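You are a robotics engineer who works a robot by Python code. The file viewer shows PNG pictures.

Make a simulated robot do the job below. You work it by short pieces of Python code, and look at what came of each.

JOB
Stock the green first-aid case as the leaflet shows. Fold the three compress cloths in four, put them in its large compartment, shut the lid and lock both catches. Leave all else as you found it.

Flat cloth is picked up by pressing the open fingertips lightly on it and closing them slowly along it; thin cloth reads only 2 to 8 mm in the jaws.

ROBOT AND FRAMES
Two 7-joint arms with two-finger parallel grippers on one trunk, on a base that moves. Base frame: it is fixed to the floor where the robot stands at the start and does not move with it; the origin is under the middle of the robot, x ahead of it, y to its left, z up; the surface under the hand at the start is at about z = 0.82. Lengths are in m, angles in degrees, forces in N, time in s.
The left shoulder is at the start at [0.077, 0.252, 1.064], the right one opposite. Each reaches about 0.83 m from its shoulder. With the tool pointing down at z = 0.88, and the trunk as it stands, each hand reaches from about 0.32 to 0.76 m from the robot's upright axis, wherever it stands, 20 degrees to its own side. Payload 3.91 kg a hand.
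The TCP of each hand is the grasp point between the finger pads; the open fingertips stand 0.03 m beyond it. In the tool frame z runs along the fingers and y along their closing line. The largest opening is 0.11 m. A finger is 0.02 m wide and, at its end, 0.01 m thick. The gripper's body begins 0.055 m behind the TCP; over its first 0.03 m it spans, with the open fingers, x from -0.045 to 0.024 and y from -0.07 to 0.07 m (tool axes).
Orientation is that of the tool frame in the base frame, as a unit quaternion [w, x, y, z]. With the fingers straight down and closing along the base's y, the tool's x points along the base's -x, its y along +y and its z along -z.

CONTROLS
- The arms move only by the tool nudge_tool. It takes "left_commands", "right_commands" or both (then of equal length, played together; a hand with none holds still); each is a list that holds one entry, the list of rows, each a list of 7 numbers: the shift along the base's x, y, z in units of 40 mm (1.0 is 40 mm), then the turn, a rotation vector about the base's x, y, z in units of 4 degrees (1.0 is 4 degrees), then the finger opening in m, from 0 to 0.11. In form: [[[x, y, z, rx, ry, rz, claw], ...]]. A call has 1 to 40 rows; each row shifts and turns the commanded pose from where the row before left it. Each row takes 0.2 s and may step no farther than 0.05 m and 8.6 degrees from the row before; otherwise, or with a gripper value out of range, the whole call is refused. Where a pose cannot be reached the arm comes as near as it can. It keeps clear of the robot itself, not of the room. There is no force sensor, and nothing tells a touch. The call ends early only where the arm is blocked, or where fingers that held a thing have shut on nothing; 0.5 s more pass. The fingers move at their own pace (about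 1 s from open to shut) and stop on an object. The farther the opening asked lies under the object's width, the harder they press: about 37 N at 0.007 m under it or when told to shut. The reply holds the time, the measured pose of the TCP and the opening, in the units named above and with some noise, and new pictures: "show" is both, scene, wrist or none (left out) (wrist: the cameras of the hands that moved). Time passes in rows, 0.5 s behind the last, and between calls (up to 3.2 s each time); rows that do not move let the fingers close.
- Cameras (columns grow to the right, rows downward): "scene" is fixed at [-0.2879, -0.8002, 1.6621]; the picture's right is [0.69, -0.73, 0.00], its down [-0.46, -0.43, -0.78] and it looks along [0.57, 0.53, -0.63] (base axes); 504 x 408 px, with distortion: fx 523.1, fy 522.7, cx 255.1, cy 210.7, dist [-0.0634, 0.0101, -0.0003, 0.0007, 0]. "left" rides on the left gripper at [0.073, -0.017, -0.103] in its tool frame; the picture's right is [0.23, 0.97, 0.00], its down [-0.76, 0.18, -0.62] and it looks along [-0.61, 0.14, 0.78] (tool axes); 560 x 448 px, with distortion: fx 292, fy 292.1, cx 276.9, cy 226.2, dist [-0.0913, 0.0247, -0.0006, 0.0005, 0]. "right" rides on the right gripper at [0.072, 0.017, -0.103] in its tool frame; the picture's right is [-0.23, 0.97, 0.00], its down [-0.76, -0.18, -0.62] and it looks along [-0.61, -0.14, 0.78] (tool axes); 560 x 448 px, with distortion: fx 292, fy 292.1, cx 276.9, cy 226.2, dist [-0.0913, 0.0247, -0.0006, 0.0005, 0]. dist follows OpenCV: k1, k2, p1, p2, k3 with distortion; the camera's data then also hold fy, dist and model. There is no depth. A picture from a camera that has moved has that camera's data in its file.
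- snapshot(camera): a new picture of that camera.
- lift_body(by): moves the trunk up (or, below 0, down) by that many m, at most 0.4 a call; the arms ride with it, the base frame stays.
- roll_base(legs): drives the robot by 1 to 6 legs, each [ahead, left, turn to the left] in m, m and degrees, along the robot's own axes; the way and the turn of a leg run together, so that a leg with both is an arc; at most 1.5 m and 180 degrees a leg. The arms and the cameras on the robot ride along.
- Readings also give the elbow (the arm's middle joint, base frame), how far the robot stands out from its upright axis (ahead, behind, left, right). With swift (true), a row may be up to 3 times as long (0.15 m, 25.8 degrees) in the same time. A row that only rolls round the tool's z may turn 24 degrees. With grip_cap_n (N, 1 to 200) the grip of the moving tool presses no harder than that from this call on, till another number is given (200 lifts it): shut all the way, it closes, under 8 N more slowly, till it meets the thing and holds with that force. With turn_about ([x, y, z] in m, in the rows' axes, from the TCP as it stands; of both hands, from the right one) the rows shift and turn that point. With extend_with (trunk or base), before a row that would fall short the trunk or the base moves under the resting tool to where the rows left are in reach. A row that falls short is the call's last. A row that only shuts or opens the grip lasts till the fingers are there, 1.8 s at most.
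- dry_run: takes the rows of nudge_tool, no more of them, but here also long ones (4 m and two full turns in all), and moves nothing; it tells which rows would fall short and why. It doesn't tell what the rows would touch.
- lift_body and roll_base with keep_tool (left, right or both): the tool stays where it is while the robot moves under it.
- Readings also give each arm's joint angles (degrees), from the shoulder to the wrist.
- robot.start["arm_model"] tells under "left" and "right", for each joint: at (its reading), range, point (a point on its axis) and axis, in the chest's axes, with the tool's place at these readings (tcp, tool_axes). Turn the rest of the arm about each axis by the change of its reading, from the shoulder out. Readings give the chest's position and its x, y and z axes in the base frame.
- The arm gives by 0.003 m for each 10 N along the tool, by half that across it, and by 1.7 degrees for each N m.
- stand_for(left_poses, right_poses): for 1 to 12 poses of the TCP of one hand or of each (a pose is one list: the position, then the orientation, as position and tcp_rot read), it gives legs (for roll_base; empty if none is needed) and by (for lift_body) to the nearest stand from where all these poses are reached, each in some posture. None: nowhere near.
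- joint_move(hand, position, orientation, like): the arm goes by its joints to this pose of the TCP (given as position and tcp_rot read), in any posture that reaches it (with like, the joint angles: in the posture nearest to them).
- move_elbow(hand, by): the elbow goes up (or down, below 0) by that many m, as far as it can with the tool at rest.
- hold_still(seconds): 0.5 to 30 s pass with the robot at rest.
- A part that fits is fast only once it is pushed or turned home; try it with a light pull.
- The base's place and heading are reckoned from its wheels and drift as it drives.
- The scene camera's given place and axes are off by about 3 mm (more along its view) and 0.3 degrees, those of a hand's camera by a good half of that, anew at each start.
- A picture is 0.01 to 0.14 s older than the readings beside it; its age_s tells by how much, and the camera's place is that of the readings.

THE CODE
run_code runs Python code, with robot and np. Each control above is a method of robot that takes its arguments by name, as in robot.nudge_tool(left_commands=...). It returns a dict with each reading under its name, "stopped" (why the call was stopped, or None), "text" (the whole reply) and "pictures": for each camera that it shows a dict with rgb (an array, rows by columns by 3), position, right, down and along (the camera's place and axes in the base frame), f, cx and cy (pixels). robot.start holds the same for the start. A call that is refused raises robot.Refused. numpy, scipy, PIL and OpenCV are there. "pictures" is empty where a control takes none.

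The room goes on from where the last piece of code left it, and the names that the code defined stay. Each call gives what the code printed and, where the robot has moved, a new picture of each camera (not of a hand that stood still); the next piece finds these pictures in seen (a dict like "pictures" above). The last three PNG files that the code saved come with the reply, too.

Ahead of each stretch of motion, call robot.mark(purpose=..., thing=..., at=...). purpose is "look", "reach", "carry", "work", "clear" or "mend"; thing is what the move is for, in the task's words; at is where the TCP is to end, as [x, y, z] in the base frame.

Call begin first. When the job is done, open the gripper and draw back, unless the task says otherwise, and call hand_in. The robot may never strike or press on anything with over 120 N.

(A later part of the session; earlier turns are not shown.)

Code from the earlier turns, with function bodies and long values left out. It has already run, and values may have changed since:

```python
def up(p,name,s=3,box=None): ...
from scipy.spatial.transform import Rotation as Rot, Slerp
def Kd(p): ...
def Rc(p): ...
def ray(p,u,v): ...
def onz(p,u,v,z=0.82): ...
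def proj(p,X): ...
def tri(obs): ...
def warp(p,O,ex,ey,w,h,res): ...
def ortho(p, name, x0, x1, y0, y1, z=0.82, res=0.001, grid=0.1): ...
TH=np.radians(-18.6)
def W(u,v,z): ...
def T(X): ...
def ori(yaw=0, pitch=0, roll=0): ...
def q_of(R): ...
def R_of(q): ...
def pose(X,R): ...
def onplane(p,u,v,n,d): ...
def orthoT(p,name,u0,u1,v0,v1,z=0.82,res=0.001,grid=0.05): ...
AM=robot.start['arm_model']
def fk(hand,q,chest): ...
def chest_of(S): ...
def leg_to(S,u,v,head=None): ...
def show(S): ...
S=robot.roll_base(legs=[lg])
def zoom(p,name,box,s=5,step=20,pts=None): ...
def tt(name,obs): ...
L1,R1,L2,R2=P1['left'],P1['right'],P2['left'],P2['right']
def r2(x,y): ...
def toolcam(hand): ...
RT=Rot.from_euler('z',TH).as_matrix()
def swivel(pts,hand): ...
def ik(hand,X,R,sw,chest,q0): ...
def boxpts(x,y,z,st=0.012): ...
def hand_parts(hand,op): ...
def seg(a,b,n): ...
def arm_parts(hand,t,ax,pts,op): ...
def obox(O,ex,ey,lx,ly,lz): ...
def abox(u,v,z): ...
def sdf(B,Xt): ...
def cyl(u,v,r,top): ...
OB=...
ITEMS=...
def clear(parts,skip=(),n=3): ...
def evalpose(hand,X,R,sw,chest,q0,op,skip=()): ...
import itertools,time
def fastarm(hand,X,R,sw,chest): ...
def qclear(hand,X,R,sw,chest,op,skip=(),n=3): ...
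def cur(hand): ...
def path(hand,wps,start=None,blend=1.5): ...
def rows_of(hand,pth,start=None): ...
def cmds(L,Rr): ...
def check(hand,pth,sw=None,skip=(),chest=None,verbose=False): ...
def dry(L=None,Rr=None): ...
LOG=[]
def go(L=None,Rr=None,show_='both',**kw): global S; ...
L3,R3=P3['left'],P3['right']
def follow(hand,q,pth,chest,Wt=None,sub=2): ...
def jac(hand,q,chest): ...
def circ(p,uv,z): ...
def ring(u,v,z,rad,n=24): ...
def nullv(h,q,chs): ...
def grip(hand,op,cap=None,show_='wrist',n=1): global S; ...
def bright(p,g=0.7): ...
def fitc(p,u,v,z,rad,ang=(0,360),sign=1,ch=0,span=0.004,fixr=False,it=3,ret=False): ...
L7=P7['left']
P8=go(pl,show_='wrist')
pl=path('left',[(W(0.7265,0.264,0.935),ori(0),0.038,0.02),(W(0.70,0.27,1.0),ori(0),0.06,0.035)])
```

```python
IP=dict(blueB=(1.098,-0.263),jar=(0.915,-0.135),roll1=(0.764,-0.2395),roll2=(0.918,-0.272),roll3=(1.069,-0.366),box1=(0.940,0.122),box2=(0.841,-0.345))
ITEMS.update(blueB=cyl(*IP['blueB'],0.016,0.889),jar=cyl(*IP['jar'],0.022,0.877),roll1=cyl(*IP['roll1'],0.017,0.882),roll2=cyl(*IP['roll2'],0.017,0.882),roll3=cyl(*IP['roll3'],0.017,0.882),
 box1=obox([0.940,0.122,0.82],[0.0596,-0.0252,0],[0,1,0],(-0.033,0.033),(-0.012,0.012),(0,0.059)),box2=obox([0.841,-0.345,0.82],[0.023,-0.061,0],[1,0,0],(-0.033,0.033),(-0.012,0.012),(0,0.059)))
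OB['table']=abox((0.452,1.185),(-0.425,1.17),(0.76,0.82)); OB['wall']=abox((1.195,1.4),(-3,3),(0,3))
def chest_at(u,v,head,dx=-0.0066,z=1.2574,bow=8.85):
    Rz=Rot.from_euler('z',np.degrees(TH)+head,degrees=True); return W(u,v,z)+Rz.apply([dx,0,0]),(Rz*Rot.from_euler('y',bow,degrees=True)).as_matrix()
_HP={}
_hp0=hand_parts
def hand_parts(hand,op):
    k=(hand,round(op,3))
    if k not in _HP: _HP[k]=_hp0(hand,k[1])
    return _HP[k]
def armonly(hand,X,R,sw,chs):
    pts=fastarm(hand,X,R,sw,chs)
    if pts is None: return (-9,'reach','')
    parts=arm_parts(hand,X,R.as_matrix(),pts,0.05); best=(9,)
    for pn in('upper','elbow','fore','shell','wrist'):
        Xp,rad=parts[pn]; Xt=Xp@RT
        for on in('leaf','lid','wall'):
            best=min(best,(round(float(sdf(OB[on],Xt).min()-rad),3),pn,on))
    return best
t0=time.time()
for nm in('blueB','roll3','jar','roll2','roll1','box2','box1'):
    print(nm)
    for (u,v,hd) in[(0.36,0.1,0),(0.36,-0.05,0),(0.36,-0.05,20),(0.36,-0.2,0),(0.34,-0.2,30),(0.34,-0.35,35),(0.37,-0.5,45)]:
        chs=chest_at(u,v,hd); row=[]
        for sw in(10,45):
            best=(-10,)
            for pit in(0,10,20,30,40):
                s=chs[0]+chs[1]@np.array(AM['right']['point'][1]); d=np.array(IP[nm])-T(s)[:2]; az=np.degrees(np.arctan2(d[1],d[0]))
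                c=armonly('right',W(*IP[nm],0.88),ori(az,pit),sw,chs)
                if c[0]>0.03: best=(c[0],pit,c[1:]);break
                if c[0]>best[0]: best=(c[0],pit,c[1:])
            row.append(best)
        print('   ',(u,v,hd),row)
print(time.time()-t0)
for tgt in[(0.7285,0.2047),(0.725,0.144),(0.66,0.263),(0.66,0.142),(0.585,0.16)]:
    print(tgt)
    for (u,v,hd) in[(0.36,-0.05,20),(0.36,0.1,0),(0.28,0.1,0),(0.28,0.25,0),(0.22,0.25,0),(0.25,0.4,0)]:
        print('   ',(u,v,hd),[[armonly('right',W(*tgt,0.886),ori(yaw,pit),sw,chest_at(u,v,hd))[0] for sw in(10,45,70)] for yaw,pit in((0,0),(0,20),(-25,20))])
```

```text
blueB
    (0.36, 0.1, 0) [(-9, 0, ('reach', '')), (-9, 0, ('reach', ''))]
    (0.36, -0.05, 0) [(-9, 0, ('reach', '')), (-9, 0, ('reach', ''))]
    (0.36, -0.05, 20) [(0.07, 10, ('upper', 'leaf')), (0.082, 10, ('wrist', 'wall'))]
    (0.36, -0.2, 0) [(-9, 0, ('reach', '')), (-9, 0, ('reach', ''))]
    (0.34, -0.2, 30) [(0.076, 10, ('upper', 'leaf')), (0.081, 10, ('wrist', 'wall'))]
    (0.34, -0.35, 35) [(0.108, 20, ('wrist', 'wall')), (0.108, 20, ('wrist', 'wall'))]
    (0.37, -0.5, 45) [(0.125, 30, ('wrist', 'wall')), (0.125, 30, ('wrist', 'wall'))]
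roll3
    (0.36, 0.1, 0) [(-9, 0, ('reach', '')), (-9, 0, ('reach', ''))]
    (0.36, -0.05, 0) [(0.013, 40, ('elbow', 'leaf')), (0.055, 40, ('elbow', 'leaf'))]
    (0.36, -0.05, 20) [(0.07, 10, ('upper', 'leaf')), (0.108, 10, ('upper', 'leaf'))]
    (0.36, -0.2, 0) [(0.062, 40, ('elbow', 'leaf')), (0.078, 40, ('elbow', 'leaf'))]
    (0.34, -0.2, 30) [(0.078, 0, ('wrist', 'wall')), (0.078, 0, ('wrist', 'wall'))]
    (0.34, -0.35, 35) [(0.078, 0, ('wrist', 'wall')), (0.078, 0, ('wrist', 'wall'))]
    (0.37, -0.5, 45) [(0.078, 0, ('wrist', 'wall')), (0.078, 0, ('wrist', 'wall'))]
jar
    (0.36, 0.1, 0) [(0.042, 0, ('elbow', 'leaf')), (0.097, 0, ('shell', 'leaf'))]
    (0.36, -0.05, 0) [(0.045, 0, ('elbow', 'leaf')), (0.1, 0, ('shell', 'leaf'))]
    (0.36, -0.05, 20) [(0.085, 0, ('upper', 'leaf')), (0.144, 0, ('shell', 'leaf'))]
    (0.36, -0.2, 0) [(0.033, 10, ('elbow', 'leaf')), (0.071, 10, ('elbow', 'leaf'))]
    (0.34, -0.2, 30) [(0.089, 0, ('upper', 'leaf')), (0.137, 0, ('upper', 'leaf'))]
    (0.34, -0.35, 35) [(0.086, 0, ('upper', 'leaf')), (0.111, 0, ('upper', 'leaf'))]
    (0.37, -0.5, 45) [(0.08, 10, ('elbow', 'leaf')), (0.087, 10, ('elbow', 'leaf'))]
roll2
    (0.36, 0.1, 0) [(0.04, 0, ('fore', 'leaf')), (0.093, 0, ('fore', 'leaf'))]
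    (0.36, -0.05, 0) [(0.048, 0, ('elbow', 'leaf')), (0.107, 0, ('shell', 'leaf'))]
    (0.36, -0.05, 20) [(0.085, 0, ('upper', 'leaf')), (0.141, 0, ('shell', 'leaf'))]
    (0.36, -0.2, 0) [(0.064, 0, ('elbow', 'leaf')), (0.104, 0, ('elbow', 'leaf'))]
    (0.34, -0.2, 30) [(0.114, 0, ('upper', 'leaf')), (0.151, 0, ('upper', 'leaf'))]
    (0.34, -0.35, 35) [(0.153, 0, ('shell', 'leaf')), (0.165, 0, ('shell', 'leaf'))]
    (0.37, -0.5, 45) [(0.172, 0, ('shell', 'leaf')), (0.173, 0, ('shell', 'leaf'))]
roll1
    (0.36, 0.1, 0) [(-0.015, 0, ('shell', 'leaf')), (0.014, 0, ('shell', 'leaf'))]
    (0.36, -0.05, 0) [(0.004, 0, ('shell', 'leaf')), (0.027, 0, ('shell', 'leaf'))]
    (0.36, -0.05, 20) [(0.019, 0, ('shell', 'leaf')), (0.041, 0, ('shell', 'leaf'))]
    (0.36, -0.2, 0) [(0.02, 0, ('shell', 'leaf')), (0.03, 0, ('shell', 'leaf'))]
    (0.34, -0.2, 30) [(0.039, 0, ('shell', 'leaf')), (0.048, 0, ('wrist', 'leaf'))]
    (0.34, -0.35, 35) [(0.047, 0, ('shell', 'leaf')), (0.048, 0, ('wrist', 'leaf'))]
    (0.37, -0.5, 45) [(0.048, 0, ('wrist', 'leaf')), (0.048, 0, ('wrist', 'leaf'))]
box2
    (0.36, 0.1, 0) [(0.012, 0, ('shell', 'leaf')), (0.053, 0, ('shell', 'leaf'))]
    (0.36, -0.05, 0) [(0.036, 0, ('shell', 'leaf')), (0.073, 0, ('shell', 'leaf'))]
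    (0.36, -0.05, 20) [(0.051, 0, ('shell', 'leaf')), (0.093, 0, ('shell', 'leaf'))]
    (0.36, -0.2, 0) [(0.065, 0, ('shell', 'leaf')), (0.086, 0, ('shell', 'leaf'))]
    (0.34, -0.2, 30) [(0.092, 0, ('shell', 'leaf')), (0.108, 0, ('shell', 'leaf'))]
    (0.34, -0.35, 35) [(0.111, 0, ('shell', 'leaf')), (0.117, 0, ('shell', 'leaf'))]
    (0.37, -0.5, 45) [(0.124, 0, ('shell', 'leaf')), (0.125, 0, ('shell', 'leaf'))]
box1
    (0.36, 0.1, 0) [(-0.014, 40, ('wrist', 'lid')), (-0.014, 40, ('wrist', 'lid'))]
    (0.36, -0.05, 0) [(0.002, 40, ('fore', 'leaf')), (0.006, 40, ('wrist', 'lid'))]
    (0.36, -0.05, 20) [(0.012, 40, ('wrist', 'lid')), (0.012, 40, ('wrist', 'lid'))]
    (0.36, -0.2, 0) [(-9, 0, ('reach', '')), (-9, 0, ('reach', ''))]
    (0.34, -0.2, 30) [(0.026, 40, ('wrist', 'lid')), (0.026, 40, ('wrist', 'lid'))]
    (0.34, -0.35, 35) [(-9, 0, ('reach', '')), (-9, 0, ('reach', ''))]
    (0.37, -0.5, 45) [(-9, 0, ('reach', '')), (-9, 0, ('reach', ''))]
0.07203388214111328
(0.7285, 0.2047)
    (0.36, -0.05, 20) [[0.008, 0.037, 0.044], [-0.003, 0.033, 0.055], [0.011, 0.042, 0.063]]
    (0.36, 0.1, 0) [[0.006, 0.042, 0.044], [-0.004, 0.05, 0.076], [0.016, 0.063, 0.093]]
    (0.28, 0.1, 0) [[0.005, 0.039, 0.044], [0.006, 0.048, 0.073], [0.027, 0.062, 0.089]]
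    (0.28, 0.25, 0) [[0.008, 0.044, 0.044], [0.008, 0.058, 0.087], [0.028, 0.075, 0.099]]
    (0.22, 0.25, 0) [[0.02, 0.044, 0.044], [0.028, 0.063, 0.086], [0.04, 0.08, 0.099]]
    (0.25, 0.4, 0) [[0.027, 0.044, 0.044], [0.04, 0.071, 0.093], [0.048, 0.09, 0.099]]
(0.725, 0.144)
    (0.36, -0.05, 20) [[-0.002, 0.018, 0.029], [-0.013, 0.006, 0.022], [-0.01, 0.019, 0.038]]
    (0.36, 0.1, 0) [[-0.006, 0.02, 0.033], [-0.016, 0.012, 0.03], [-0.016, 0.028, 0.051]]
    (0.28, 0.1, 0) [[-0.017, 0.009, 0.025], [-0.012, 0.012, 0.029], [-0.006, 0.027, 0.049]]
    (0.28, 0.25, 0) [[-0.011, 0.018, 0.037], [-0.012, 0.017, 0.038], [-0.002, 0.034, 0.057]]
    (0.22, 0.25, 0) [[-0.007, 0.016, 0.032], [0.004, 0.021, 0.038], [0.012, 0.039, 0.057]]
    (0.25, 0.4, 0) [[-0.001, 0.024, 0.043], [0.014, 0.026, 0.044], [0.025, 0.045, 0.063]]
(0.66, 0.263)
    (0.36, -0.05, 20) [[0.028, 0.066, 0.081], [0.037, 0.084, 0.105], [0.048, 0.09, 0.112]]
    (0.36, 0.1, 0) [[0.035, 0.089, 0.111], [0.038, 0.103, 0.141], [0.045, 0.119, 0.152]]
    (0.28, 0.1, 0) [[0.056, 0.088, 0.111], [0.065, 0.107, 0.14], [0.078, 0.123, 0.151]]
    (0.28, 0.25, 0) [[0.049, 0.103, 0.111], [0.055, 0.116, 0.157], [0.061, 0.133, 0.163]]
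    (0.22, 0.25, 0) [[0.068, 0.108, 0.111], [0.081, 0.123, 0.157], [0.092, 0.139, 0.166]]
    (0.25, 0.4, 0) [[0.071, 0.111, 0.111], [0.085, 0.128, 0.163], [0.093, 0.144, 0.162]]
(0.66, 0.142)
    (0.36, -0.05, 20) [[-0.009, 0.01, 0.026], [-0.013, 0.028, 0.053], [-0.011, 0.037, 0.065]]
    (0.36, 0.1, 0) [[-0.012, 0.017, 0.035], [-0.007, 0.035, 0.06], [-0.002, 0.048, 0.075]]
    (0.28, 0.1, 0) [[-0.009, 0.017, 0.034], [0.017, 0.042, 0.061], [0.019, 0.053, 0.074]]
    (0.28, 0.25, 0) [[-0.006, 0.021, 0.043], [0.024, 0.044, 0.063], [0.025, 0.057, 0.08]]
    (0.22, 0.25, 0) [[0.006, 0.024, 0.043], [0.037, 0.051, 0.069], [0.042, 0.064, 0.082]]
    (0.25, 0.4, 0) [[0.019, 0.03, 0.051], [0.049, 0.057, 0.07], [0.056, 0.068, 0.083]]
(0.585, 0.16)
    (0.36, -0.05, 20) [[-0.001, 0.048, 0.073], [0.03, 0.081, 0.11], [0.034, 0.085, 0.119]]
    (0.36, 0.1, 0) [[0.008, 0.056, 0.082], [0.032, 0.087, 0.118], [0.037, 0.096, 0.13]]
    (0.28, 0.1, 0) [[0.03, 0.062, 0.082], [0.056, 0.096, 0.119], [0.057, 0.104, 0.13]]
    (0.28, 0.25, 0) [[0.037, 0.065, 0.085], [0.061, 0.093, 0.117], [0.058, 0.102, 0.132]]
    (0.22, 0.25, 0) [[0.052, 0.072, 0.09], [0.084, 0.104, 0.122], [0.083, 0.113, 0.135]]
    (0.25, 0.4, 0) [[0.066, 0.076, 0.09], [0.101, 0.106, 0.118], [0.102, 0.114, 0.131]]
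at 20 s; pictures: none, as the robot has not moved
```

```python
def chestclear(hand,q,chs):
    t,ax,pts=fk(hand,q,chs); cp,ca=chs; B=abox((-0.17,0.11),(-0.17,0.17),(-0.35,0.13))
    return round(float(min(sdf(B,(seg(pts[2]*0.5+pts[3]*0.5,pts[3],4)-cp)@ca).min()-0.055,sdf(B,(seg(pts[3],pts[5],6)-cp)@ca).min()-0.065)),3)
q0=np.array(S['right_joint angles'])
for st in[(0.37,-0.02,28),(0.37,0.03,22)]:
    chs=chest_at(*st); print(st)
    for nm,uv,yaw,pit,op in[('blueB',IP['blueB'],0,12,0.05),('roll3',IP['roll3'],0,12,0.05),('jar',IP['jar'],0,12,0.06),('roll1',IP['roll1'],-90,0,0.05),('roll1',IP['roll1'],90,0,0.05),('box2',IP['box2'],21,0,0.085),('box1',IP['box1'],67,10,0.085),
        ('',(0.7285,0.2047),0,12,0.035),('',(0.725,0.144),0,12,0.047),('',(0.66,0.263),0,12,0.037),('',(0.66,0.142),0,12,0.037),('',(0.66,0.142),-20,12,0.037),('',(0.583,0.16),0,10,0.068),('',(0.583,0.247),0,0,0.068)]:
        for sw in(30,60):
            q,ep,er,c,s_=evalpose('right',W(*uv,0.884),ori(yaw,pit),sw,chs,q0,op,(nm,))
            print('  ',nm,uv,yaw,pit,'sw',round(s_),q.round(0),round(ep,3),chestclear('right',q,chs),c[:2])
```

```text
(0.37, -0.02, 28)
   blueB (1.098, -0.263) 0 12 sw 30 [  93.   54. -120.   58.  -80.   49. -148.] 0.0 0.2 [(0.033, 'fing', 'table'), (0.045, 'fing', 'roll3')]
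   blueB (1.098, -0.263) 0 12 sw 51 [ 104.   48. -147.   58.  -59.   39. -153.] 0.0 0.189 [(0.033, 'fing', 'table'), (0.045, 'fing', 'roll3')]
   roll3 (1.069, -0.366) 0 12 sw 30 [  93.   68. -120.   64.  -81.   47. -156.] 0.0 0.222 [(0.033, 'fing', 'table'), (0.046, 'fing', 'blueB')]
   roll3 (1.069, -0.366) 0 12 sw 46 [ 108.   62. -147.   64.  -64.   38. -161.] 0.0 0.215 [(0.033, 'fing', 'table'), (0.046, 'fing', 'blueB')]
   jar (0.915, -0.135) 0 12 sw 30 [ 107.   55. -135.  107. -113.   51.  -90.] 0.0 0.201 [(0.033, 'fing', 'table'), (0.074, 'fing', 'roll2')]
   jar (0.915, -0.135) 0 12 sw 40 [ 114.   49. -147.  107. -110.   44.  -86.] 0.0 0.19 [(0.033, 'fing', 'table'), (0.074, 'fing', 'roll2')]
   roll1 (0.764, -0.2395) -90 0 sw 25 [ 114.   81. -147.  131. -119.   58.   -5.] 0.0 0.202 [(0.004, 'body', 'leafstrut'), (0.019, 'fing', 'leafstrut')]
   roll1 (0.764, -0.2395) -90 0 sw 26 [ 114.   81. -147.  131. -119.   58.   -5.] 0.0 0.202 [(0.004, 'body', 'leafstrut'), (0.019, 'fing', 'leafstrut')]
   roll1 (0.764, -0.2395) 90 0 sw 28 [ 111.   76. -147.  133. -126.   59. -172.] 0.012 0.181 [(-0.006, 'body', 'leafstrut'), (0.01, 'fing', 'leafstrut')]
   roll1 (0.764, -0.2395) 90 0 sw 28 [ 111.   76. -147.  133. -126.   59. -172.] 0.012 0.181 [(-0.006, 'body', 'leafstrut'), (0.01, 'fing', 'leafstrut')]
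   box2 (0.841, -0.345) 21 0 sw 30 [  11.   95.  -42.  114. -102.   52. -147.] 0.0 0.243 [(0.034, 'fing', 'table'), (0.048, 'fing', 'roll1')]
   box2 (0.841, -0.345) 21 0 sw 60 [ -31.  118.  -18.  114.  -90.   27. -143.] 0.0 0.22 [(0.034, 'fing', 'table'), (0.048, 'fing', 'roll1')]
   box1 (0.94, 0.122) 67 10 sw 26 [  95.   19. -120.   67.  -82.   50. -172.] 0.0 0.128 [(0.014, 'wrist', 'lid'), (0.02, 'shell', 'lid')]
   box1 (0.94, 0.122) 67 10 sw 34 [  99.   17. -128.   67.  -75.   45. -172.] 0.001 0.124 [(0.012, 'wrist', 'lid'), (0.018, 'shell', 'lid')]
    (0.7285, 0.2047) 0 12 sw 30 [ 101.   -5. -126.   85.  -97.   60.  -58.] 0.0 0.078 [(0.009, 'fing', 'blueA'), (0.018, 'fing', 'wallB')]
    (0.7285, 0.2047) 0 12 sw 60 [ 114.  -19. -146.   85.  -73.   39.  -61.] 0.0 0.045 [(0.009, 'fing', 'blueA'), (0.018, 'fing', 'wallB')]
    (0.725, 0.144) 0 12 sw 30 [ 103.    3. -128.   99. -104.   60.  -50.] 0.0 0.094 [(0.001, 'fing', 'wallR'), (0.009, 'shell', 'leaf')]
    (0.725, 0.144) 0 12 sw 60 [ 117.  -13. -147.   99.  -87.   36.  -47.] 0.0 0.05 [(0.001, 'fing', 'wallR'), (0.022, 'fing', 'wallB')]
    (0.66, 0.263) 0 12 sw 30 [  99.  -18. -125.   75.  -91.   62.  -56.] 0.0 0.056 [(0.001, 'fing', 'div'), (0.033, 'fing', 'table')]
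    (0.66, 0.263) 0 12 sw 43 [ 105.  -23. -134.   75.  -81.   54.  -57.] 0.0 0.046 [(0.002, 'fing', 'div'), (0.033, 'fing', 'table')]
    (0.66, 0.142) 0 12 sw 30 [ 103.   -3. -128.  105. -106.   61.  -38.] 0.0 0.081 [(0.001, 'fing', 'wallR'), (0.008, 'shell', 'leaf')]
    (0.66, 0.142) 0 12 sw 60 [ 119.  -19. -144.  105.  -91.   37.  -34.] 0.0 0.037 [(0.001, 'fing', 'wallR'), (0.033, 'fing', 'table')]
    (0.66, 0.142) -20 12 sw 30 [ 103.   -4. -127.  102. -100.   63.  -23.] 0.0 0.078 [(0.002, 'fing', 'wallR'), (0.017, 'shell', 'leaf')]
    (0.66, 0.142) -20 12 sw 60 [ 119.  -20. -144.  102.  -82.   39.  -22.] 0.0 0.036 [(0.002, 'fing', 'wallR'), (0.033, 'fing', 'table')]
    (0.583, 0.16) 0 10 sw 30 [ 103.  -13. -127.  105. -102.   61.  -30.] 0.0 0.061 [(0.002, 'fing', 'wallR'), (0.015, 'fing', 'wallF')]
    (0.583, 0.16) 0 10 sw 49 [ 115.  -23. -136.  105.  -92.   45.  -28.] 0.0 0.036 [(0.002, 'fing', 'wallR'), (0.015, 'fing', 'wallF')]
    (0.583, 0.247) 0 0 sw 30 [ 101.  -19. -125.   82.  -82.   55.  -54.] 0.0 0.054 [(0.002, 'fing', 'div'), (0.015, 'fing', 'wallF')]
    (0.583, 0.247) 0 0 sw 40 [ 106.  -23. -131.   82.  -74.   48.  -56.] 0.0 0.045 [(0.002, 'fing', 'div'), (0.015, 'fing', 'wallF')]
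(0.37, 0.03, 22)
   blueB (1.098, -0.263) 0 12 sw 30 [  90.   47. -118.   45.  -73.   51. -161.] 0.0 0.185 [(0.033, 'fing', 'table'), (0.045, 'fing', 'roll3')]
   blueB (1.098, -0.263) 0 12 sw 55 [ 100.   41. -147.   45.  -46.   42. -168.] 0.0 0.176 [(0.033, 'fing', 'table'), (0.045, 'fing', 'roll3')]
   roll3 (1.069, -0.366) 0 12 sw 30 [  89.   59. -116.   50.  -73.   49. -170.] 0.0 0.208 [(0.033, 'fing', 'table'), (0.046, 'fing', 'blueB')]
   roll3 (1.069, -0.366) 0 12 sw 42 [  97.   56. -134.   50.  -60.   44. -172.] 0.001 0.204 [(0.033, 'fing', 'table'), (0.045, 'fing', 'blueB')]
   jar (0.915, -0.135) 0 12 sw 30 [ 106.   54. -134.  103. -110.   49.  -99.] 0.0 0.199 [(0.033, 'fing', 'table'), (0.074, 'fing', 'roll2')]
   jar (0.915, -0.135) 0 12 sw 41 [ 114.   47. -147.  103. -107.   41.  -95.] 0.0 0.187 [(0.033, 'fing', 'table'), (0.074, 'fing', 'roll2')]
   roll1 (0.764, -0.2395) -90 0 sw 26 [ 116.   81. -147.  127. -114.   57.  -16.] 0.0 0.229 [(0.004, 'body', 'leafstrut'), (0.019, 'fing', 'leafstrut')]
   roll1 (0.764, -0.2395) -90 0 sw 26 [ 116.   81. -147.  127. -114.   57.  -16.] 0.0 0.229 [(0.004, 'body', 'leafstrut'), (0.019, 'fing', 'leafstrut')]
   roll1 (0.764, -0.2395) 90 0 sw 29 [ 111.   73. -147.  131. -129.   59. -172.] 0.023 0.188 [(-0.014, 'body', 'leafstrut'), (-0.0, 'cam', 'leafstrut')]
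   roll1 (0.764, -0.2395) 90 0 sw 30 [ 111.   73. -147.  131. -129.   59. -172.] 0.023 0.188 [(-0.014, 'body', 'leafstrut'), (-0.0, 'cam', 'leafstrut')]
   box2 (0.841, -0.345) 21 0 sw 23 [ 123.   89. -147.  106. -100.   58. -159.] 0.0 0.243 [(0.034, 'fing', 'table'), (0.048, 'fing', 'roll1')]
   box2 (0.841, -0.345) 21 0 sw 23 [ 123.   89. -147.  106. -100.   58. -159.] 0.0 0.243 [(0.034, 'fing', 'table'), (0.048, 'fing', 'roll1')]
   box1 (0.94, 0.122) 67 10 sw 21 [  93.   20. -116.   70.  -88.   52. -172.] 0.003 0.13 [(0.007, 'wrist', 'lid'), (0.017, 'shell', 'lid')]
   box1 (0.94, 0.122) 67 10 sw 26 [  96.   18. -121.   70.  -84.   49. -172.] 0.004 0.127 [(0.006, 'wrist', 'lid'), (0.016, 'shell', 'lid')]
    (0.7285, 0.2047) 0 12 sw 30 [ 101.   -4. -126.   91. -100.   59.  -58.] 0.0 0.08 [(0.009, 'fing', 'blueA'), (0.018, 'fing', 'wallB')]
    (0.7285, 0.2047) 0 12 sw 60 [ 116.  -19. -146.   91.  -80.   37.  -58.] 0.0 0.043 [(0.009, 'fing', 'blueA'), (0.018, 'fing', 'wallB')]
    (0.725, 0.144) 0 12 sw 30 [ 103.    5. -128.  104. -107.   59.  -51.] 0.0 0.096 [(0.001, 'fing', 'wallR'), (0.009, 'shell', 'leaf')]
    (0.725, 0.144) 0 12 sw 60 [ 118.  -12. -147.  104.  -94.   35.  -45.] 0.0 0.049 [(0.001, 'fing', 'wallR'), (0.022, 'fing', 'wallB')]
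    (0.66, 0.263) 0 12 sw 30 [ 100.  -17. -126.   84.  -95.   61.  -54.] 0.0 0.057 [(0.001, 'fing', 'div'), (0.033, 'fing', 'table')]
    (0.66, 0.263) 0 12 sw 45 [ 108.  -23. -134.   84.  -85.   51.  -54.] 0.0 0.043 [(0.002, 'fing', 'div'), (0.033, 'fing', 'table')]
    (0.66, 0.142) 0 12 sw 30 [ 104.   -2. -129.  111. -110.   61.  -38.] 0.0 0.083 [(0.001, 'fing', 'wallR'), (0.009, 'shell', 'leaf')]
    (0.66, 0.142) 0 12 sw 60 [ 120.  -19. -144.  111. -100.   36.  -30.] 0.0 0.036 [(0.001, 'fing', 'wallR'), (0.033, 'fing', 'table')]
    (0.66, 0.142) -20 12 sw 30 [ 103.   -3. -128.  108. -104.   63.  -23.] 0.0 0.08 [(0.002, 'fing', 'wallR'), (0.018, 'shell', 'leaf')]
    (0.66, 0.142) -20 12 sw 60 [ 120.  -20. -144.  108.  -90.   38.  -19.] 0.0 0.035 [(0.002, 'fing', 'wallR'), (0.033, 'fing', 'table')]
    (0.583, 0.16) 0 10 sw 30 [ 104.  -13. -128.  112. -107.   61.  -28.] 0.0 0.062 [(0.002, 'fing', 'wallR'), (0.015, 'fing', 'wallF')]
    (0.583, 0.16) 0 10 sw 50 [ 116.  -23. -136.  112. -100.   44.  -23.] 0.0 0.035 [(0.002, 'fing', 'wallR'), (0.015, 'fing', 'wallF')]
    (0.583, 0.247) 0 0 sw 30 [ 102.  -18. -125.   91.  -87.   54.  -51.] 0.0 0.054 [(0.002, 'fing', 'div'), (0.015, 'fing', 'wallF')]
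    (0.583, 0.247) 0 0 sw 42 [ 109.  -23. -131.   91.  -78.   45.  -53.] 0.0 0.043 [(0.002, 'fing', 'div'), (0.015, 'fing', 'wallF')]
at 20 s; pictures: none, as the robot has not moved
```

```python
lg=leg_to(S,0.37,-0.01,np.degrees(TH)+27); print(lg)
robot.mark(purpose="reach",thing="second blue bottle",at=W(1.098,-0.263,0.882).tolist())
S=robot.roll_base(legs=[lg]); show(S); print(S['stopped'])
```

```text
[0.06629793845116594, -0.13180010187925337, 26.7]
t 22.4 stopped None | base uv [ 0.3709 -0.0142] head 26.6 out [0.53, 0.28, 0.5, 0.59] chest [ 0.3631 -0.0149  1.2573]
  left [0.6762 0.3246 0.9992] ypr [25.9 -0.1 -0.2] open 0.0598 elb [0.437 0.508 1.261] [101.8, 38.0, -105.1, 107.7, -91.6, 76.5, -111.1]
  right [ 1.0008 -0.1509  1.2594] ypr [26.4 14.9  0.1] open 0.11 elb [ 0.778 -0.392  1.32 ] [117.6, 59.5, -83.6, 87.5, -88.4, 99.7, -151.6]
None
at 22 s; pictures: scene, right, left
```

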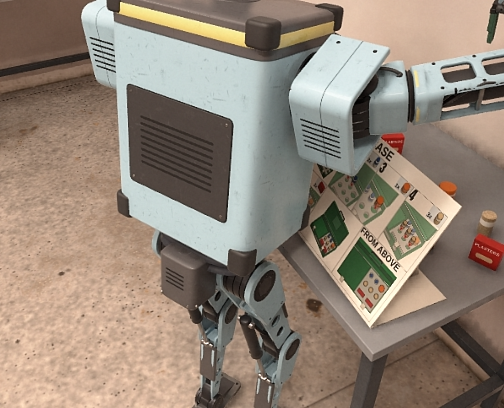

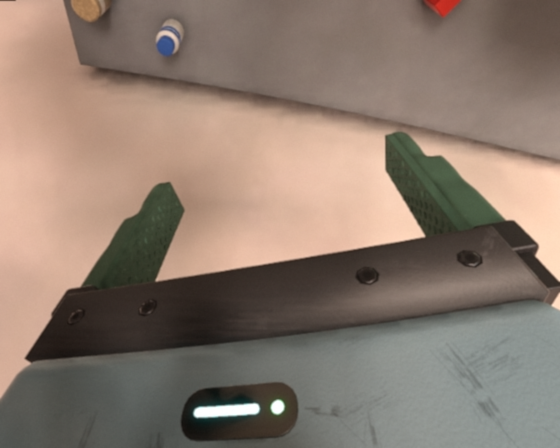

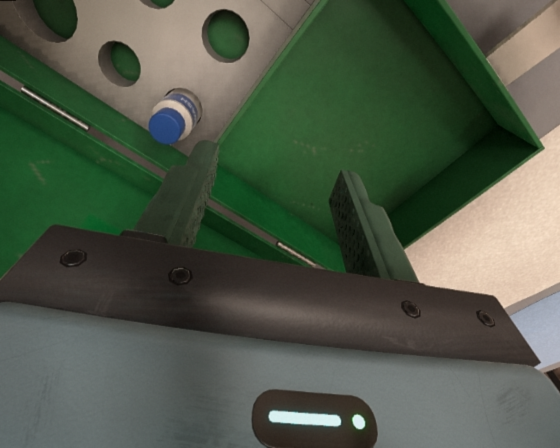

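```python
P10=S['pictures']
print(fitc(P10['left'],0.7287,0.2047,0.845,0.017,span=0.008,it=5),fitc(P10['left'],0.6593,0.263,0.845,0.018,span=0.008,it=5))
print(T(onz(P10['right'],165.5,44.5,0.888)))
robot.mark(purpose="reach",thing="second blue bottle",at=W(1.098,-0.263,0.882).tolist())
S=robot.move_elbow(hand='right',by=0.13); show(S); print(S['text'][:200]); print(swivel(fk('right',S['right_joint angles'],chest_of(S))[2],'right'))
```

```text
Traceback (most recent call last):
  File "code30", line 3, in <module>
    print(fitc(P10['left'],0.7287,0.2047,0.845,0.017,span=0.008,it=5),fitc(P10['left'],0.6593,0.263,0.845,0.018,span=0.008,it=5))
               ~~~^^^^^^^^
KeyError: 'left'
at 22 s; pictures: none, as the robot has not moved
```

```python
P10=dict(seen)
print(fitc(P10['left'],0.7287,0.2047,0.845,0.017,span=0.008,it=5),fitc(P10['left'],0.6593,0.263,0.845,0.018,span=0.008,it=5))
print(T(onz(P10['right'],165.5,44.5,0.888)))
robot.mark(purpose="reach",thing="second blue bottle",at=W(1.098,-0.263,0.882).tolist())
S=robot.move_elbow(hand='right',by=0.13); show(S); print(S['text'][:200]); print(swivel(fk('right',S['right_joint angles'],chest_of(S))[2],'right'))
```

```text
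(array([0.7283, 0.2004]), 0.0172, 0.07, 90) (array([0.6591, 0.2586]), 0.0182, 0.04, 90)
[ 1.0946 -0.2679  0.888 ]
t 24.6 stopped None | base uv [ 0.3711 -0.0143] head 26.7 out [0.53, 0.28, 0.5, 0.57] chest [ 0.3616 -0.0157  1.2586]
  left [0.6761 0.3249 0.9996] ypr [26.1 -0.  -0.3] open 0.0598 elb [0.436 0.507 1.264] [101.7, 37.8, -105.7, 107.3, -91.4, 75.9, -111.3]
  right [ 1.001  -0.1504  1.2597] ypr [26.4 14.8  0.1] open 0.11 elb [ 0.731 -0.382  1.434] [154.8, 49.5, -142.4, 87.0, -62.4, 74.8, -158.2]
time: 24.6
left_position: [0.7444, 0.0923, 0.9996]
left_tcp_rot: [0.0, -0.065, 0.998, -0.003]
left_opening: 0.0598
left_joint angles: [101.7, 37.8, -105.7, 107.3, -91.4, 75.9, -111.3]
left_elbow: [0.5
25.289491883878657
at 25 s; pictures: scene
```

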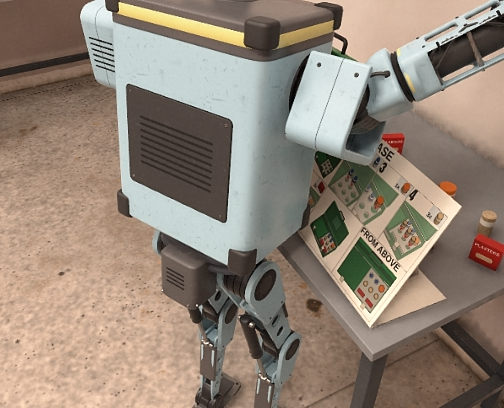

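```python
def shift_world(du,dv):
    for D in(OB,ITEMS):
        for k,(O,M,c,h) in D.items(): D[k]=(O+np.array([du,dv,0]),M,c,h)
    for k in IP: IP[k]=(IP[k][0]+du,IP[k][1]+dv)
shift_world(-0.0004,-0.0045)
def gp(u,v,R,zc=0.861,d=0.02): return W(u,v,zc)-d*R.as_matrix()[:,2]
Rg=ori(0,15); G=gp(1.096,-0.268,Rg)
pr=path('right',[(W(1.05,-0.24,1.08),ori(5,15),0.07),(G+[0,0,0.085],Rg,0.056,0.03)])
pl=path('left',[(W(0.62,0.42,1.06),ori(26),0.06),(W(0.56,0.53,1.08),ori(26),0.06)])
check('right',pr,sw=10,skip=('blueB',)); check('left',pl); dry(pl,pr)
P11=go(pl,pr)
```

```text
right rows 11 sw 10 min clear [((0.07, 'fing', 'roll3'), 10), ((0.077, 'body', 'wall'), 9), ((0.085, 'body', 'wall'), 8)]
left rows 8 sw 11 min clear [((0.082, 'body', 'lid'), 0), ((0.101, 'body', 'lid'), 1), ((0.122, 'body', 'lid'), 2)]
every row is in reach
left err mm [-0.2 -0.1 -0.3] deg 0.17 sw 4.1
right err mm [-0.5 -0.  -0. ] deg 0.44 sw 23.6
t 27.2 stopped None | base uv [ 0.371  -0.0143] head 26.7 out [0.56, 0.28, 0.63, 0.61] chest [ 0.362  -0.0151  1.258 ]
  left [0.5598 0.5299 1.0797] ypr [26.1  0.1  0.1] open 0.0598 elb [0.252 0.552 1.28 ] [112.2, 70.7, -103.9, 107.7, -86.2, 87.7, -144.2]
  right [ 1.0903 -0.268   0.9653] ypr [ 0.2 15.3 -0.3] open 0.057 elb [ 0.783 -0.396  1.261] [105.4, 60.5, -121.6, 69.9, -87.5, 54.8, -142.7]
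at 27 s; pictures: scene, right, left
```

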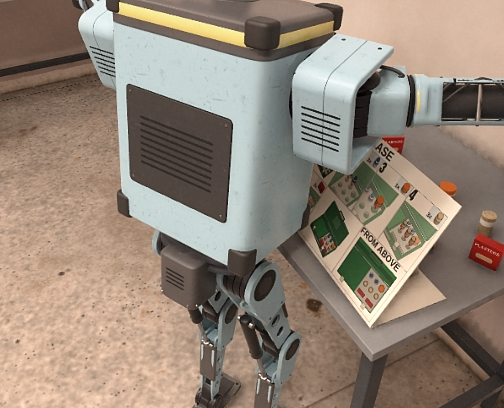

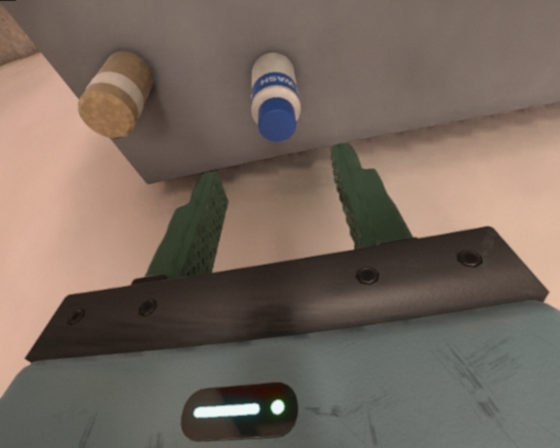

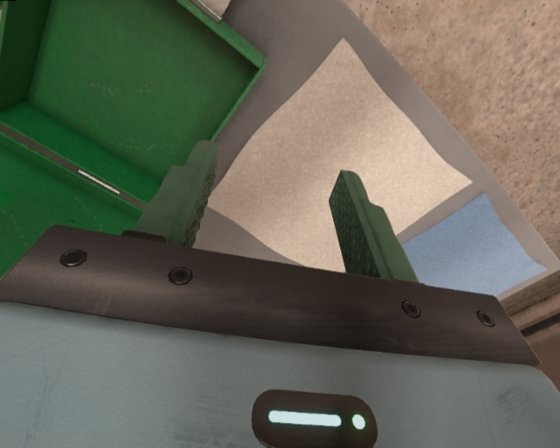

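```python
R11=P11['right']
print('foot',fitc(R11,1.096,-0.268,0.82,0.016,(120,240),sign=-1,fixr=True,span=0.005))
for z in(0.886,0.888,0.89): print('cap',z,fitc(R11,1.096,-0.268,z,0.0116,(-110,110),ch=[1,0,-1],sign=1,span=0.004))
for z in(0.878,0.881,0.884): print('roll3 top',z,fitc(R11,1.069,-0.370,z,0.017,(-110,110),ch=[1,0,-1],sign=-1,span=0.005))
print('roll3 foot',fitc(R11,1.069,-0.370,0.82,0.017,(100,220),ch=[1,0,-1],sign=-1,span=0.005,fixr=True))
zoom(R11,'a.png',(60,30,360,190),5,step=10,pts=proj(R11,np.vstack([ring(1.096,-0.268,0.82,0.016),ring(1.096,-0.268,0.888,0.0116)])))
```

```text
foot (array([ 1.0994, -0.2653]), 0.016, 0.04, 30)
cap 0.886 (array([ 1.1016, -0.2659]), 0.0121, 0.04, 55)
cap 0.888 (array([ 1.1003, -0.2657]), 0.0119, 0.04, 55)
cap 0.89 (array([ 1.0989, -0.2655]), 0.0118, 0.04, 55)
roll3 top 0.878 (array([ 1.0702, -0.3696]), 0.0166, 0.19, 55)
roll3 top 0.881 (array([ 1.0688, -0.3674]), 0.0163, 0.19, 55)
roll3 top 0.884 (array([ 1.0674, -0.3653]), 0.016, 0.18, 55)
roll3 foot (array([ 1.0706, -0.3712]), 0.017, 0.09, 30)
at 27 s; pictures: a.png
```

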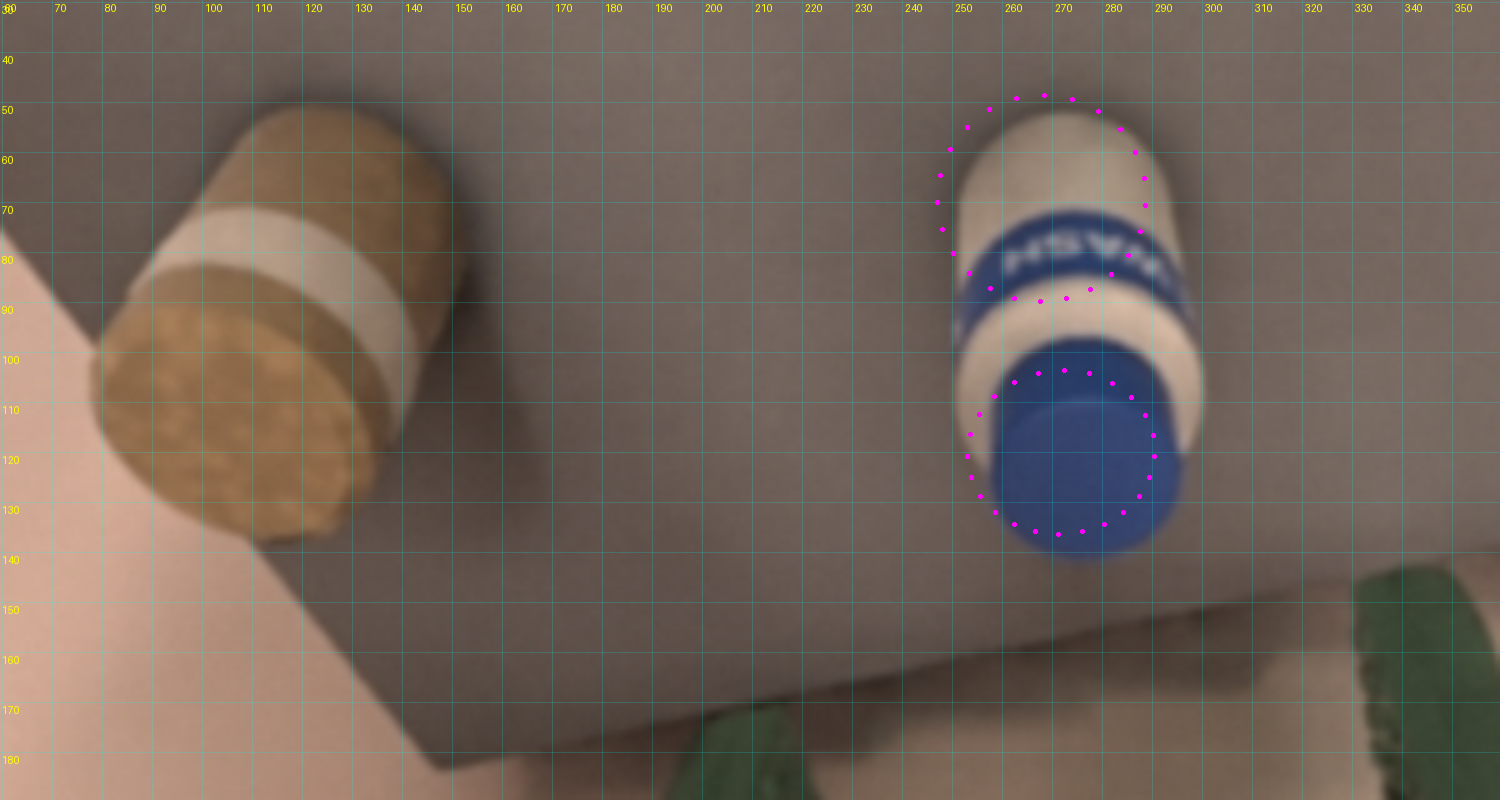

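```python
IP['roll3']=(1.071,-0.371)
G=gp(1.0995,-0.2654,Rg)
pr=path('right',[(G+[0,0,0.04],Rg,0.052,0.03),(G,Rg,0.052,0.02)])
check('right',pr,skip=('blueB',))
go(None,pr,show_='none'); P12=grip('right',0.0,15); R12=P12['right']; X12,Rr12=cur('right')
f=fitc(R12,1.0995,-0.2654,0.82,0.016,(130,230),sign=-1,fixr=True,span=0.003); print('foot',f)
for z in(0.886,0.888,0.89): print('cap',z,fitc(R12,1.0995,-0.2654,z,0.0116,(-80,80),ch=[1,0,-1],sign=1,span=0.003))
del ITEMS['blueB']
```

```text
right rows 6 sw 24 min clear [((0.029, 'fing', 'table'), 5), ((0.034, 'fing', 'table'), 4), ((0.047, 'fing', 'table'), 3)]
right err mm [-0.1 -0.1 -0.2] deg 0.37 sw 31.4
t 28.8 stopped None | base uv [ 0.371  -0.0143] head 26.7 out [0.56, 0.28, 0.63, 0.61] chest [ 0.3622 -0.0151  1.2578]
  left [0.5597 0.5299 1.0796] ypr [26.1  0.1  0.1] open 0.0598 elb [0.252 0.552 1.28 ] [112.3, 70.7, -103.9, 107.7, -86.2, 87.7, -144.2]
  right [ 1.0942 -0.2655  0.8801] ypr [-0.1 15.   0.4] open 0.053 elb [ 0.798 -0.364  1.22 ] [93.6, 54.1, -122.0, 59.4, -81.6, 44.8, -146.7]
t 30.5 stopped None | base uv [ 0.371  -0.0143] head 26.7 out [0.56, 0.28, 0.63, 0.61] chest [ 0.3623 -0.0149  1.2578]
  left [0.5598 0.5299 1.0795] ypr [26.1  0.1  0.1] open 0.0598 elb [0.252 0.552 1.28 ] [112.3, 70.7, -103.9, 107.7, -86.2, 87.7, -144.2]
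  right [ 1.0943 -0.2655  0.8801] ypr [-0.1 15.   0.4] open 0.031 elb [ 0.798 -0.364  1.22 ] [93.7, 54.2, -122.0, 59.4, -81.6, 44.8, -146.6]
foot (array([ 1.1005, -0.2658]), 0.016, 0.07, 25)
cap 0.886 (array([ 1.099 , -0.2661]), 0.0134, 0.68, 25)
cap 0.888 (array([ 1.1038, -0.2667]), 0.0118, 0.08, 40)
cap 0.89 (array([ 1.101 , -0.2662]), 0.0115, 0.07, 40)
at 31 s; pictures: scene, right
```

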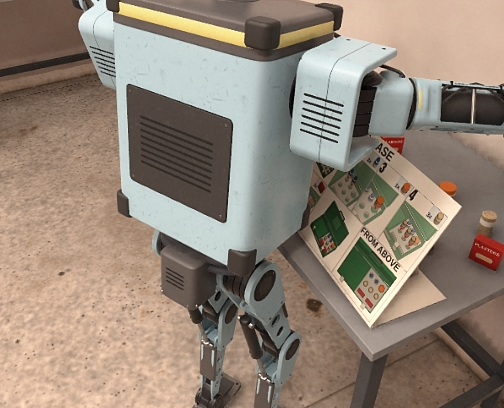

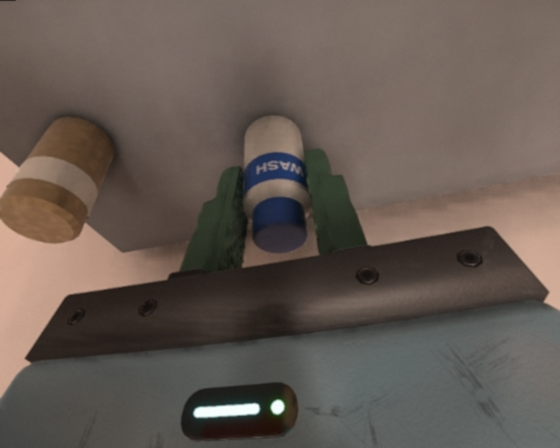

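```python
def lerp_path(Sa,Sb,h,n=10):
    Xa,Ra=np.array(Sa[h+'_position']),R_of(Sa[h+'_tcp_rot']);Xb,Rb=np.array(Sb[h+'_position']),R_of(Sb[h+'_tcp_rot']); rv=(Rb*Ra.inv()).as_rotvec()
    return [(Xa+(Xb-Xa)*f,Rot.from_rotvec(rv*f)*Ra,0) for f in np.linspace(0,1,n+1)[1:]]
prev=None
for i,St in enumerate(LOG):
    for h in('left','right'):
        if prev is not None and np.linalg.norm(np.array(St[h+'_position'])-prev[h+'_position'])>0.02 and abs(St['robot x, y, heading'][2]-prev['robot x, y, heading'][2])<1:
            q=follow(h,prev[h+'_joint angles'],lerp_path(prev,St,h),chest_of(St))[-1]; qa=np.array(St[h+'_joint angles']); n=nullv(h,qa,chest_of(St))
            print(i,h,'dt',round(St['time']-prev['time'],1),'sw prev',round(swivel(fk(h,prev[h+'_joint angles'],chest_of(prev))[2],h),1),'minnorm',round(swivel(fk(h,q,chest_of(St))[2],h),1),'actual',round(swivel(fk(h,qa,chest_of(St))[2],h),1),'start',round(n@(qa-np.array(AM[h]['at'])),1),'mid',round(n@(qa-np.mean(AM[h]['range'],1)),1),qa)
    prev=St
```

```text
1 left dt 1.9 sw prev 8.0 minnorm 7.2 actual 6.9 start -19.2 mid -2.4 [  85.4   -6.7 -105.3   52.1  -92.2   71.3  -59.5]
3 left dt 3.6 sw prev 6.9 minnorm 12.3 actual 11.0 start -18.9 mid 26.6 [  97.6   33.5 -106.3   99.1  -93.6   73.3 -114. ]
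4 left dt 1.0 sw prev 11.0 minnorm 11.9 actual 11.6 start -18.6 mid 22.7 [  93.2   32.8 -108.    96.3  -97.4   69.4 -115.1]
5 left dt 1.5 sw prev 11.6 minnorm 12.3 actual 12.0 start -18.5 mid 19.2 [  90.3   31.1 -109.    93.1  -99.2   67.7 -115.1]
7 left dt 1.7 sw prev 12.1 minnorm 9.8 actual 10.2 start -19.5 mid 34.3 [ 101.8   38.  -105.   107.7  -91.7   76.5 -111. ]
9 right dt 1.6 sw prev 23.6 minnorm 30.5 actual 31.4 start 9.6 mid 63.4 [  93.6   54.1 -122.    59.4  -81.6   44.8 -146.7]
at 31 s; pictures: none, as the robot has not moved
```

```python
HELD={}
def hold_cyl(hand,u,v,z0,h,rad):
    X,R=cur(hand); Pw=np.vstack([ring(u,v,z,rad,12) for z in np.linspace(z0,z0+h,4)]); HELD[hand]=R.inv().apply(Pw-X)
def check2(hand,pth,skip=(),op=None,verbose=False,q0=None,chs=None):
    chs=chs or chest_of(S); qs=follow(hand,S[hand+'_joint angles'] if q0 is None else q0,pth,chs); res=[]; rg=np.array(AM[hand]['range'])
    for i,((X,R,o),q) in enumerate(zip(pth,qs)):
        t,ax,pts=fk(hand,q,chs); parts=arm_parts(hand,X,R.as_matrix(),pts,op or o)
        c=clear(parts,skip,1)[0]; res.append((c,i))
        hc=clear({'held':(X+R.apply(HELD[hand]),0)},tuple(skip)+('table',),1)[0] if hand in HELD else None
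        if verbose: print(i,T(X).round(3),'sw',round(swivel(pts,hand)),q.round(0),c,hc)
        elif hc: res.append((hc,i))
    m=np.min([np.minimum(q-rg[:,0],rg[:,1]-q) for q in qs],0)
    print(hand,'rows',len(pth),'end sw',round(swivel(pts,hand)),'limit margins',m.round(0),'min clear',sorted(res)[:3]); return qs[-1]
hold_cyl('right',1.1005,-0.2658,0.82,0.068,0.016)
FOOT=Rr12.inv().apply(W(1.1005,-0.2658,0.82)-X12); print(FOOT)
RGRASP=Rr12
def place_pose(u,v,zfoot,dyaw=0):
    R=Rot.from_euler('z',dyaw,degrees=True)*RGRASP; return W(u,v,zfoot)-R.apply(FOOT),R
Xp,Rp=place_pose(0.7283,0.2004,0.87,-8)
pr=path('right',[(X12+[0,0,0.05],Rg,0,0.025),(W(0.97,-0.2,1.06),Rg,0),(W(0.80,-0.04,1.11),ori(-4,15),0),(W(0.725,0.08,1.11),Rp,0),(W(0.71,0.19,1.06),Rp,0),(Xp+[0,0,0.03],Rp,0,0.035),(Xp,Rp,0,0.02)])
q=check2('right',pr,op=0.032,verbose=True)
check2('right',path('right',[(Xp-[0,0,0.044],Rp,0)],start=(Xp,Rp)),op=0.038,q0=q,verbose=True)
```

```text
[ 0.0095 -0.0006  0.0597]
0 [ 1.094 -0.266  0.888] sw 31 [  95.   55. -122.   61.  -82.   45. -146.] (0.037, 'fing', 'table') (0.075, 'held', 'roll3')
1 [ 1.094 -0.266  0.91 ] sw 29 [  98.   56. -123.   63.  -84.   48. -145.] (0.058, 'fing', 'table') (0.075, 'held', 'roll3')
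2 [ 1.087 -0.262  0.934] sw 27 [ 102.   59. -123.   68.  -86.   51. -142.] (0.069, 'fing', 'roll3') (0.077, 'held', 'roll3')
3 [ 1.065 -0.25   0.961] sw 24 [ 108.   62. -125.   78.  -91.   54. -135.] (0.09, 'fing', 'roll3') (0.09, 'held', 'roll3')
4 [ 1.04  -0.237  0.987] sw 21 [ 113.   65. -125.   87.  -95.   58. -129.] (0.117, 'fing', 'roll3') (0.11, 'held', 'roll2')
5 [ 1.015 -0.224  1.013] sw 17 [ 118.   68. -125.   95.  -97.   63. -124.] (0.128, 'fing', 'roll2') (0.107, 'held', 'roll2')
6 [ 0.989 -0.21   1.04 ] sw 14 [ 122.   69. -124.  102.  -98.   68. -120.] (0.139, 'fing', 'roll2') (0.117, 'held', 'roll2')
7 [ 0.963 -0.193  1.06 ] sw 12 [ 125.   70. -123.  108.  -98.   72. -114.] (0.154, 'fing', 'jar') (0.128, 'held', 'jar')
8 [ 0.936 -0.168  1.07 ] sw 12 [ 126.   68. -123.  114.  -99.   75. -107.] (0.155, 'cam', 'leaf') (0.133, 'held', 'jar')
9 [ 0.908 -0.142  1.078] sw 13 [ 126.   66. -122.  119.  -98.   76.  -99.] (0.137, 'cam', 'leaf') (0.141, 'held', 'jar')
10 [ 0.881 -0.116  1.086] sw 14 [ 127.   62. -121.  123.  -97.   78.  -92.] (0.124, 'cam', 'leaf') (0.149, 'held', 'jar')
11 [ 0.853 -0.09   1.094] sw 15 [ 127.   58. -119.  126.  -96.   79.  -84.] (0.113, 'cam', 'leaf') (0.147, 'held', 'leafstrut')
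12 [ 0.825 -0.064  1.102] sw 17 [ 128.   53. -117.  129.  -94.   80.  -76.] (0.105, 'cam', 'leaf') (0.126, 'held', 'leafstrut')
13 [ 0.8   -0.036  1.109] sw 19 [ 127.   46. -115.  130.  -91.   80.  -69.] (0.104, 'cam', 'leaf') (0.108, 'held', 'leaf')
14 [ 0.778 -0.005  1.11 ] sw 21 [ 127.   39. -113.  129.  -89.   80.  -62.] (0.08, 'fing', 'lid') (0.085, 'held', 'leaf')
15 [0.757 0.028 1.11 ] sw 22 [ 126.   32. -111.  126.  -88.   80.  -56.] (0.064, 'fing', 'lid') (0.062, 'held', 'leaf')
16 [0.737 0.061 1.11 ] sw 24 [ 125.   25. -109.  123.  -86.   80.  -52.] (0.047, 'fing', 'leaf') (0.049, 'held', 'leaf')
17 [0.723 0.095 1.102] sw 25 [ 123.   18. -109.  118.  -86.   80.  -49.] (0.049, 'fing', 'leaf') (0.061, 'held', 'leaf')
18 [0.718 0.13  1.087] sw 25 [ 121.   12. -109.  112.  -87.   79.  -49.] (0.072, 'fing', 'leaf') (0.069, 'held', 'lid')
19 [0.713 0.166 1.071] sw 25 [ 118.    6. -109.  105.  -87.   79.  -49.] (0.079, 'fing', 'lid') (0.07, 'held', 'lid')
20 [0.712 0.189 1.048] sw 25 [ 115.    2. -111.  100.  -89.   77.  -50.] (0.075, 'fing', 'lid') (0.066, 'held', 'lid')
21 [0.715 0.195 1.016] sw 25 [ 112.    0. -113.   97.  -91.   75.  -50.] (0.064, 'fing', 'lid') (0.056, 'held', 'lid')
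22 [0.719 0.199 0.983] sw 25 [ 108.   -1. -116.   94.  -94.   73.  -49.] (0.052, 'fing', 'lid') (0.042, 'held', 'blueA')
23 [0.722 0.201 0.955] sw 26 [ 105.   -2. -118.   92.  -96.   71.  -49.] (0.033, 'fing', 'blueA') (0.023, 'held', 'wallB')
24 [0.722 0.202 0.937] sw 26 [ 104.   -3. -119.   91.  -98.   70.  -49.] (0.019, 'fing', 'blueA') (0.018, 'held', 'wallB')
25 [0.722 0.202 0.93 ] sw 26 [ 103.   -3. -120.   90.  -98.   69.  -49.] (0.016, 'fing', 'blueA') (0.018, 'held', 'wallB')
right rows 26 end sw 26 limit margins [42. 20. 22. 14. 65. 35. 26.] min clear [((0.016, 'fing', 'blueA'), 25), ((0.019, 'fing', 'blueA'), 24), ((0.033, 'fing', 'blueA'), 23)]
0 [0.722 0.202 0.92 ] sw 26 [ 102.   -3. -120.   89.  -99.   69.  -49.] (0.012, 'fing', 'blueA') (0.018, 'held', 'wallB')
1 [0.722 0.202 0.896] sw 25 [  99.   -4. -122.   87. -101.   67.  -49.] (0.005, 'fing', 'blueA') (0.018, 'held', 'wallB')
2 [0.722 0.202 0.886] sw 25 [  98.   -5. -123.   86. -102.   66.  -49.] (0.005, 'fing', 'blueA') (0.018, 'held', 'wallB')
right rows 3 end sw 25 limit margins [ 68.  18.  24.  55.  62.  46. 123.] min clear [((0.005, 'fing', 'blueA'), 1), ((0.005, 'fing', 'blueA'), 2), ((0.012, 'fing', 'blueA'), 0)]
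at 31 s; pictures: none, as the robot has not moved
```

```python
dry(None,pr)
robot.mark(purpose="carry",thing="second blue bottle",at=(Xp-[0,0,0.044]).tolist())
P13=go(None,pr,show_='wrist')
def foot_now(hand='right'):
    X,R=cur(hand); return T(X+R.apply(FOOT))
R13=P13['right']; fn=foot_now(); print('foot pred',fn,'fit',fitc(R13,fn[0],fn[1],fn[2],0.016,(130,230),sign=-1,fixr=True,span=0.002))
for z in(0.843,0.845,0.847): print(z,'bM',fitc(R13,0.7283,0.2004,z,0.0172,(110,250),fixr=True),'jar',fitc(R13,0.725,0.1395,z,0.0232))
zoom(bright(R13),'a.png',(140,20,420,260),5,step=10)
```

```text
every row is in reach
right err mm [-0.3 -0.1 -0.3] deg 0.31 sw 21.1
t 36.1 stopped None | base uv [ 0.371  -0.0143] head 26.7 out [0.46, 0.28, 0.63, 0.32] chest [ 0.3631 -0.0145  1.257 ]
  left [0.5594 0.5301 1.0799] ypr [26.1  0.1  0.1] open 0.0598 elb [0.252 0.552 1.279] [112.5, 70.9, -103.8, 107.9, -86.1, 87.9, -144.2]
  right [0.7218 0.2015 0.9298] ypr [-8.3 14.7  0.3] open 0.031 elb [ 0.774 -0.051  1.25 ] [100.5, -1.6, -116.5, 90.2, -101.0, 72.3, -49.4]
foot pred [0.7277 0.2003 0.8697] fit (array([0.7276, 0.2005]), 0.016, 0.07, 25)
0.843 bM (array([0.7325, 0.1983]), 0.0172, 0.08, 35) jar (array([0.729 , 0.1351]), 0.024, 0.11, 89)
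0.845 bM (array([0.7315, 0.1987]), 0.0172, 0.07, 35) jar (array([0.7278, 0.1363]), 0.0237, 0.11, 89)
0.847 bM (array([0.7305, 0.1991]), 0.0172, 0.05, 35) jar (array([0.7267, 0.1374]), 0.0234, 0.11, 89)
at 36 s; pictures: scene, right, a.png
```

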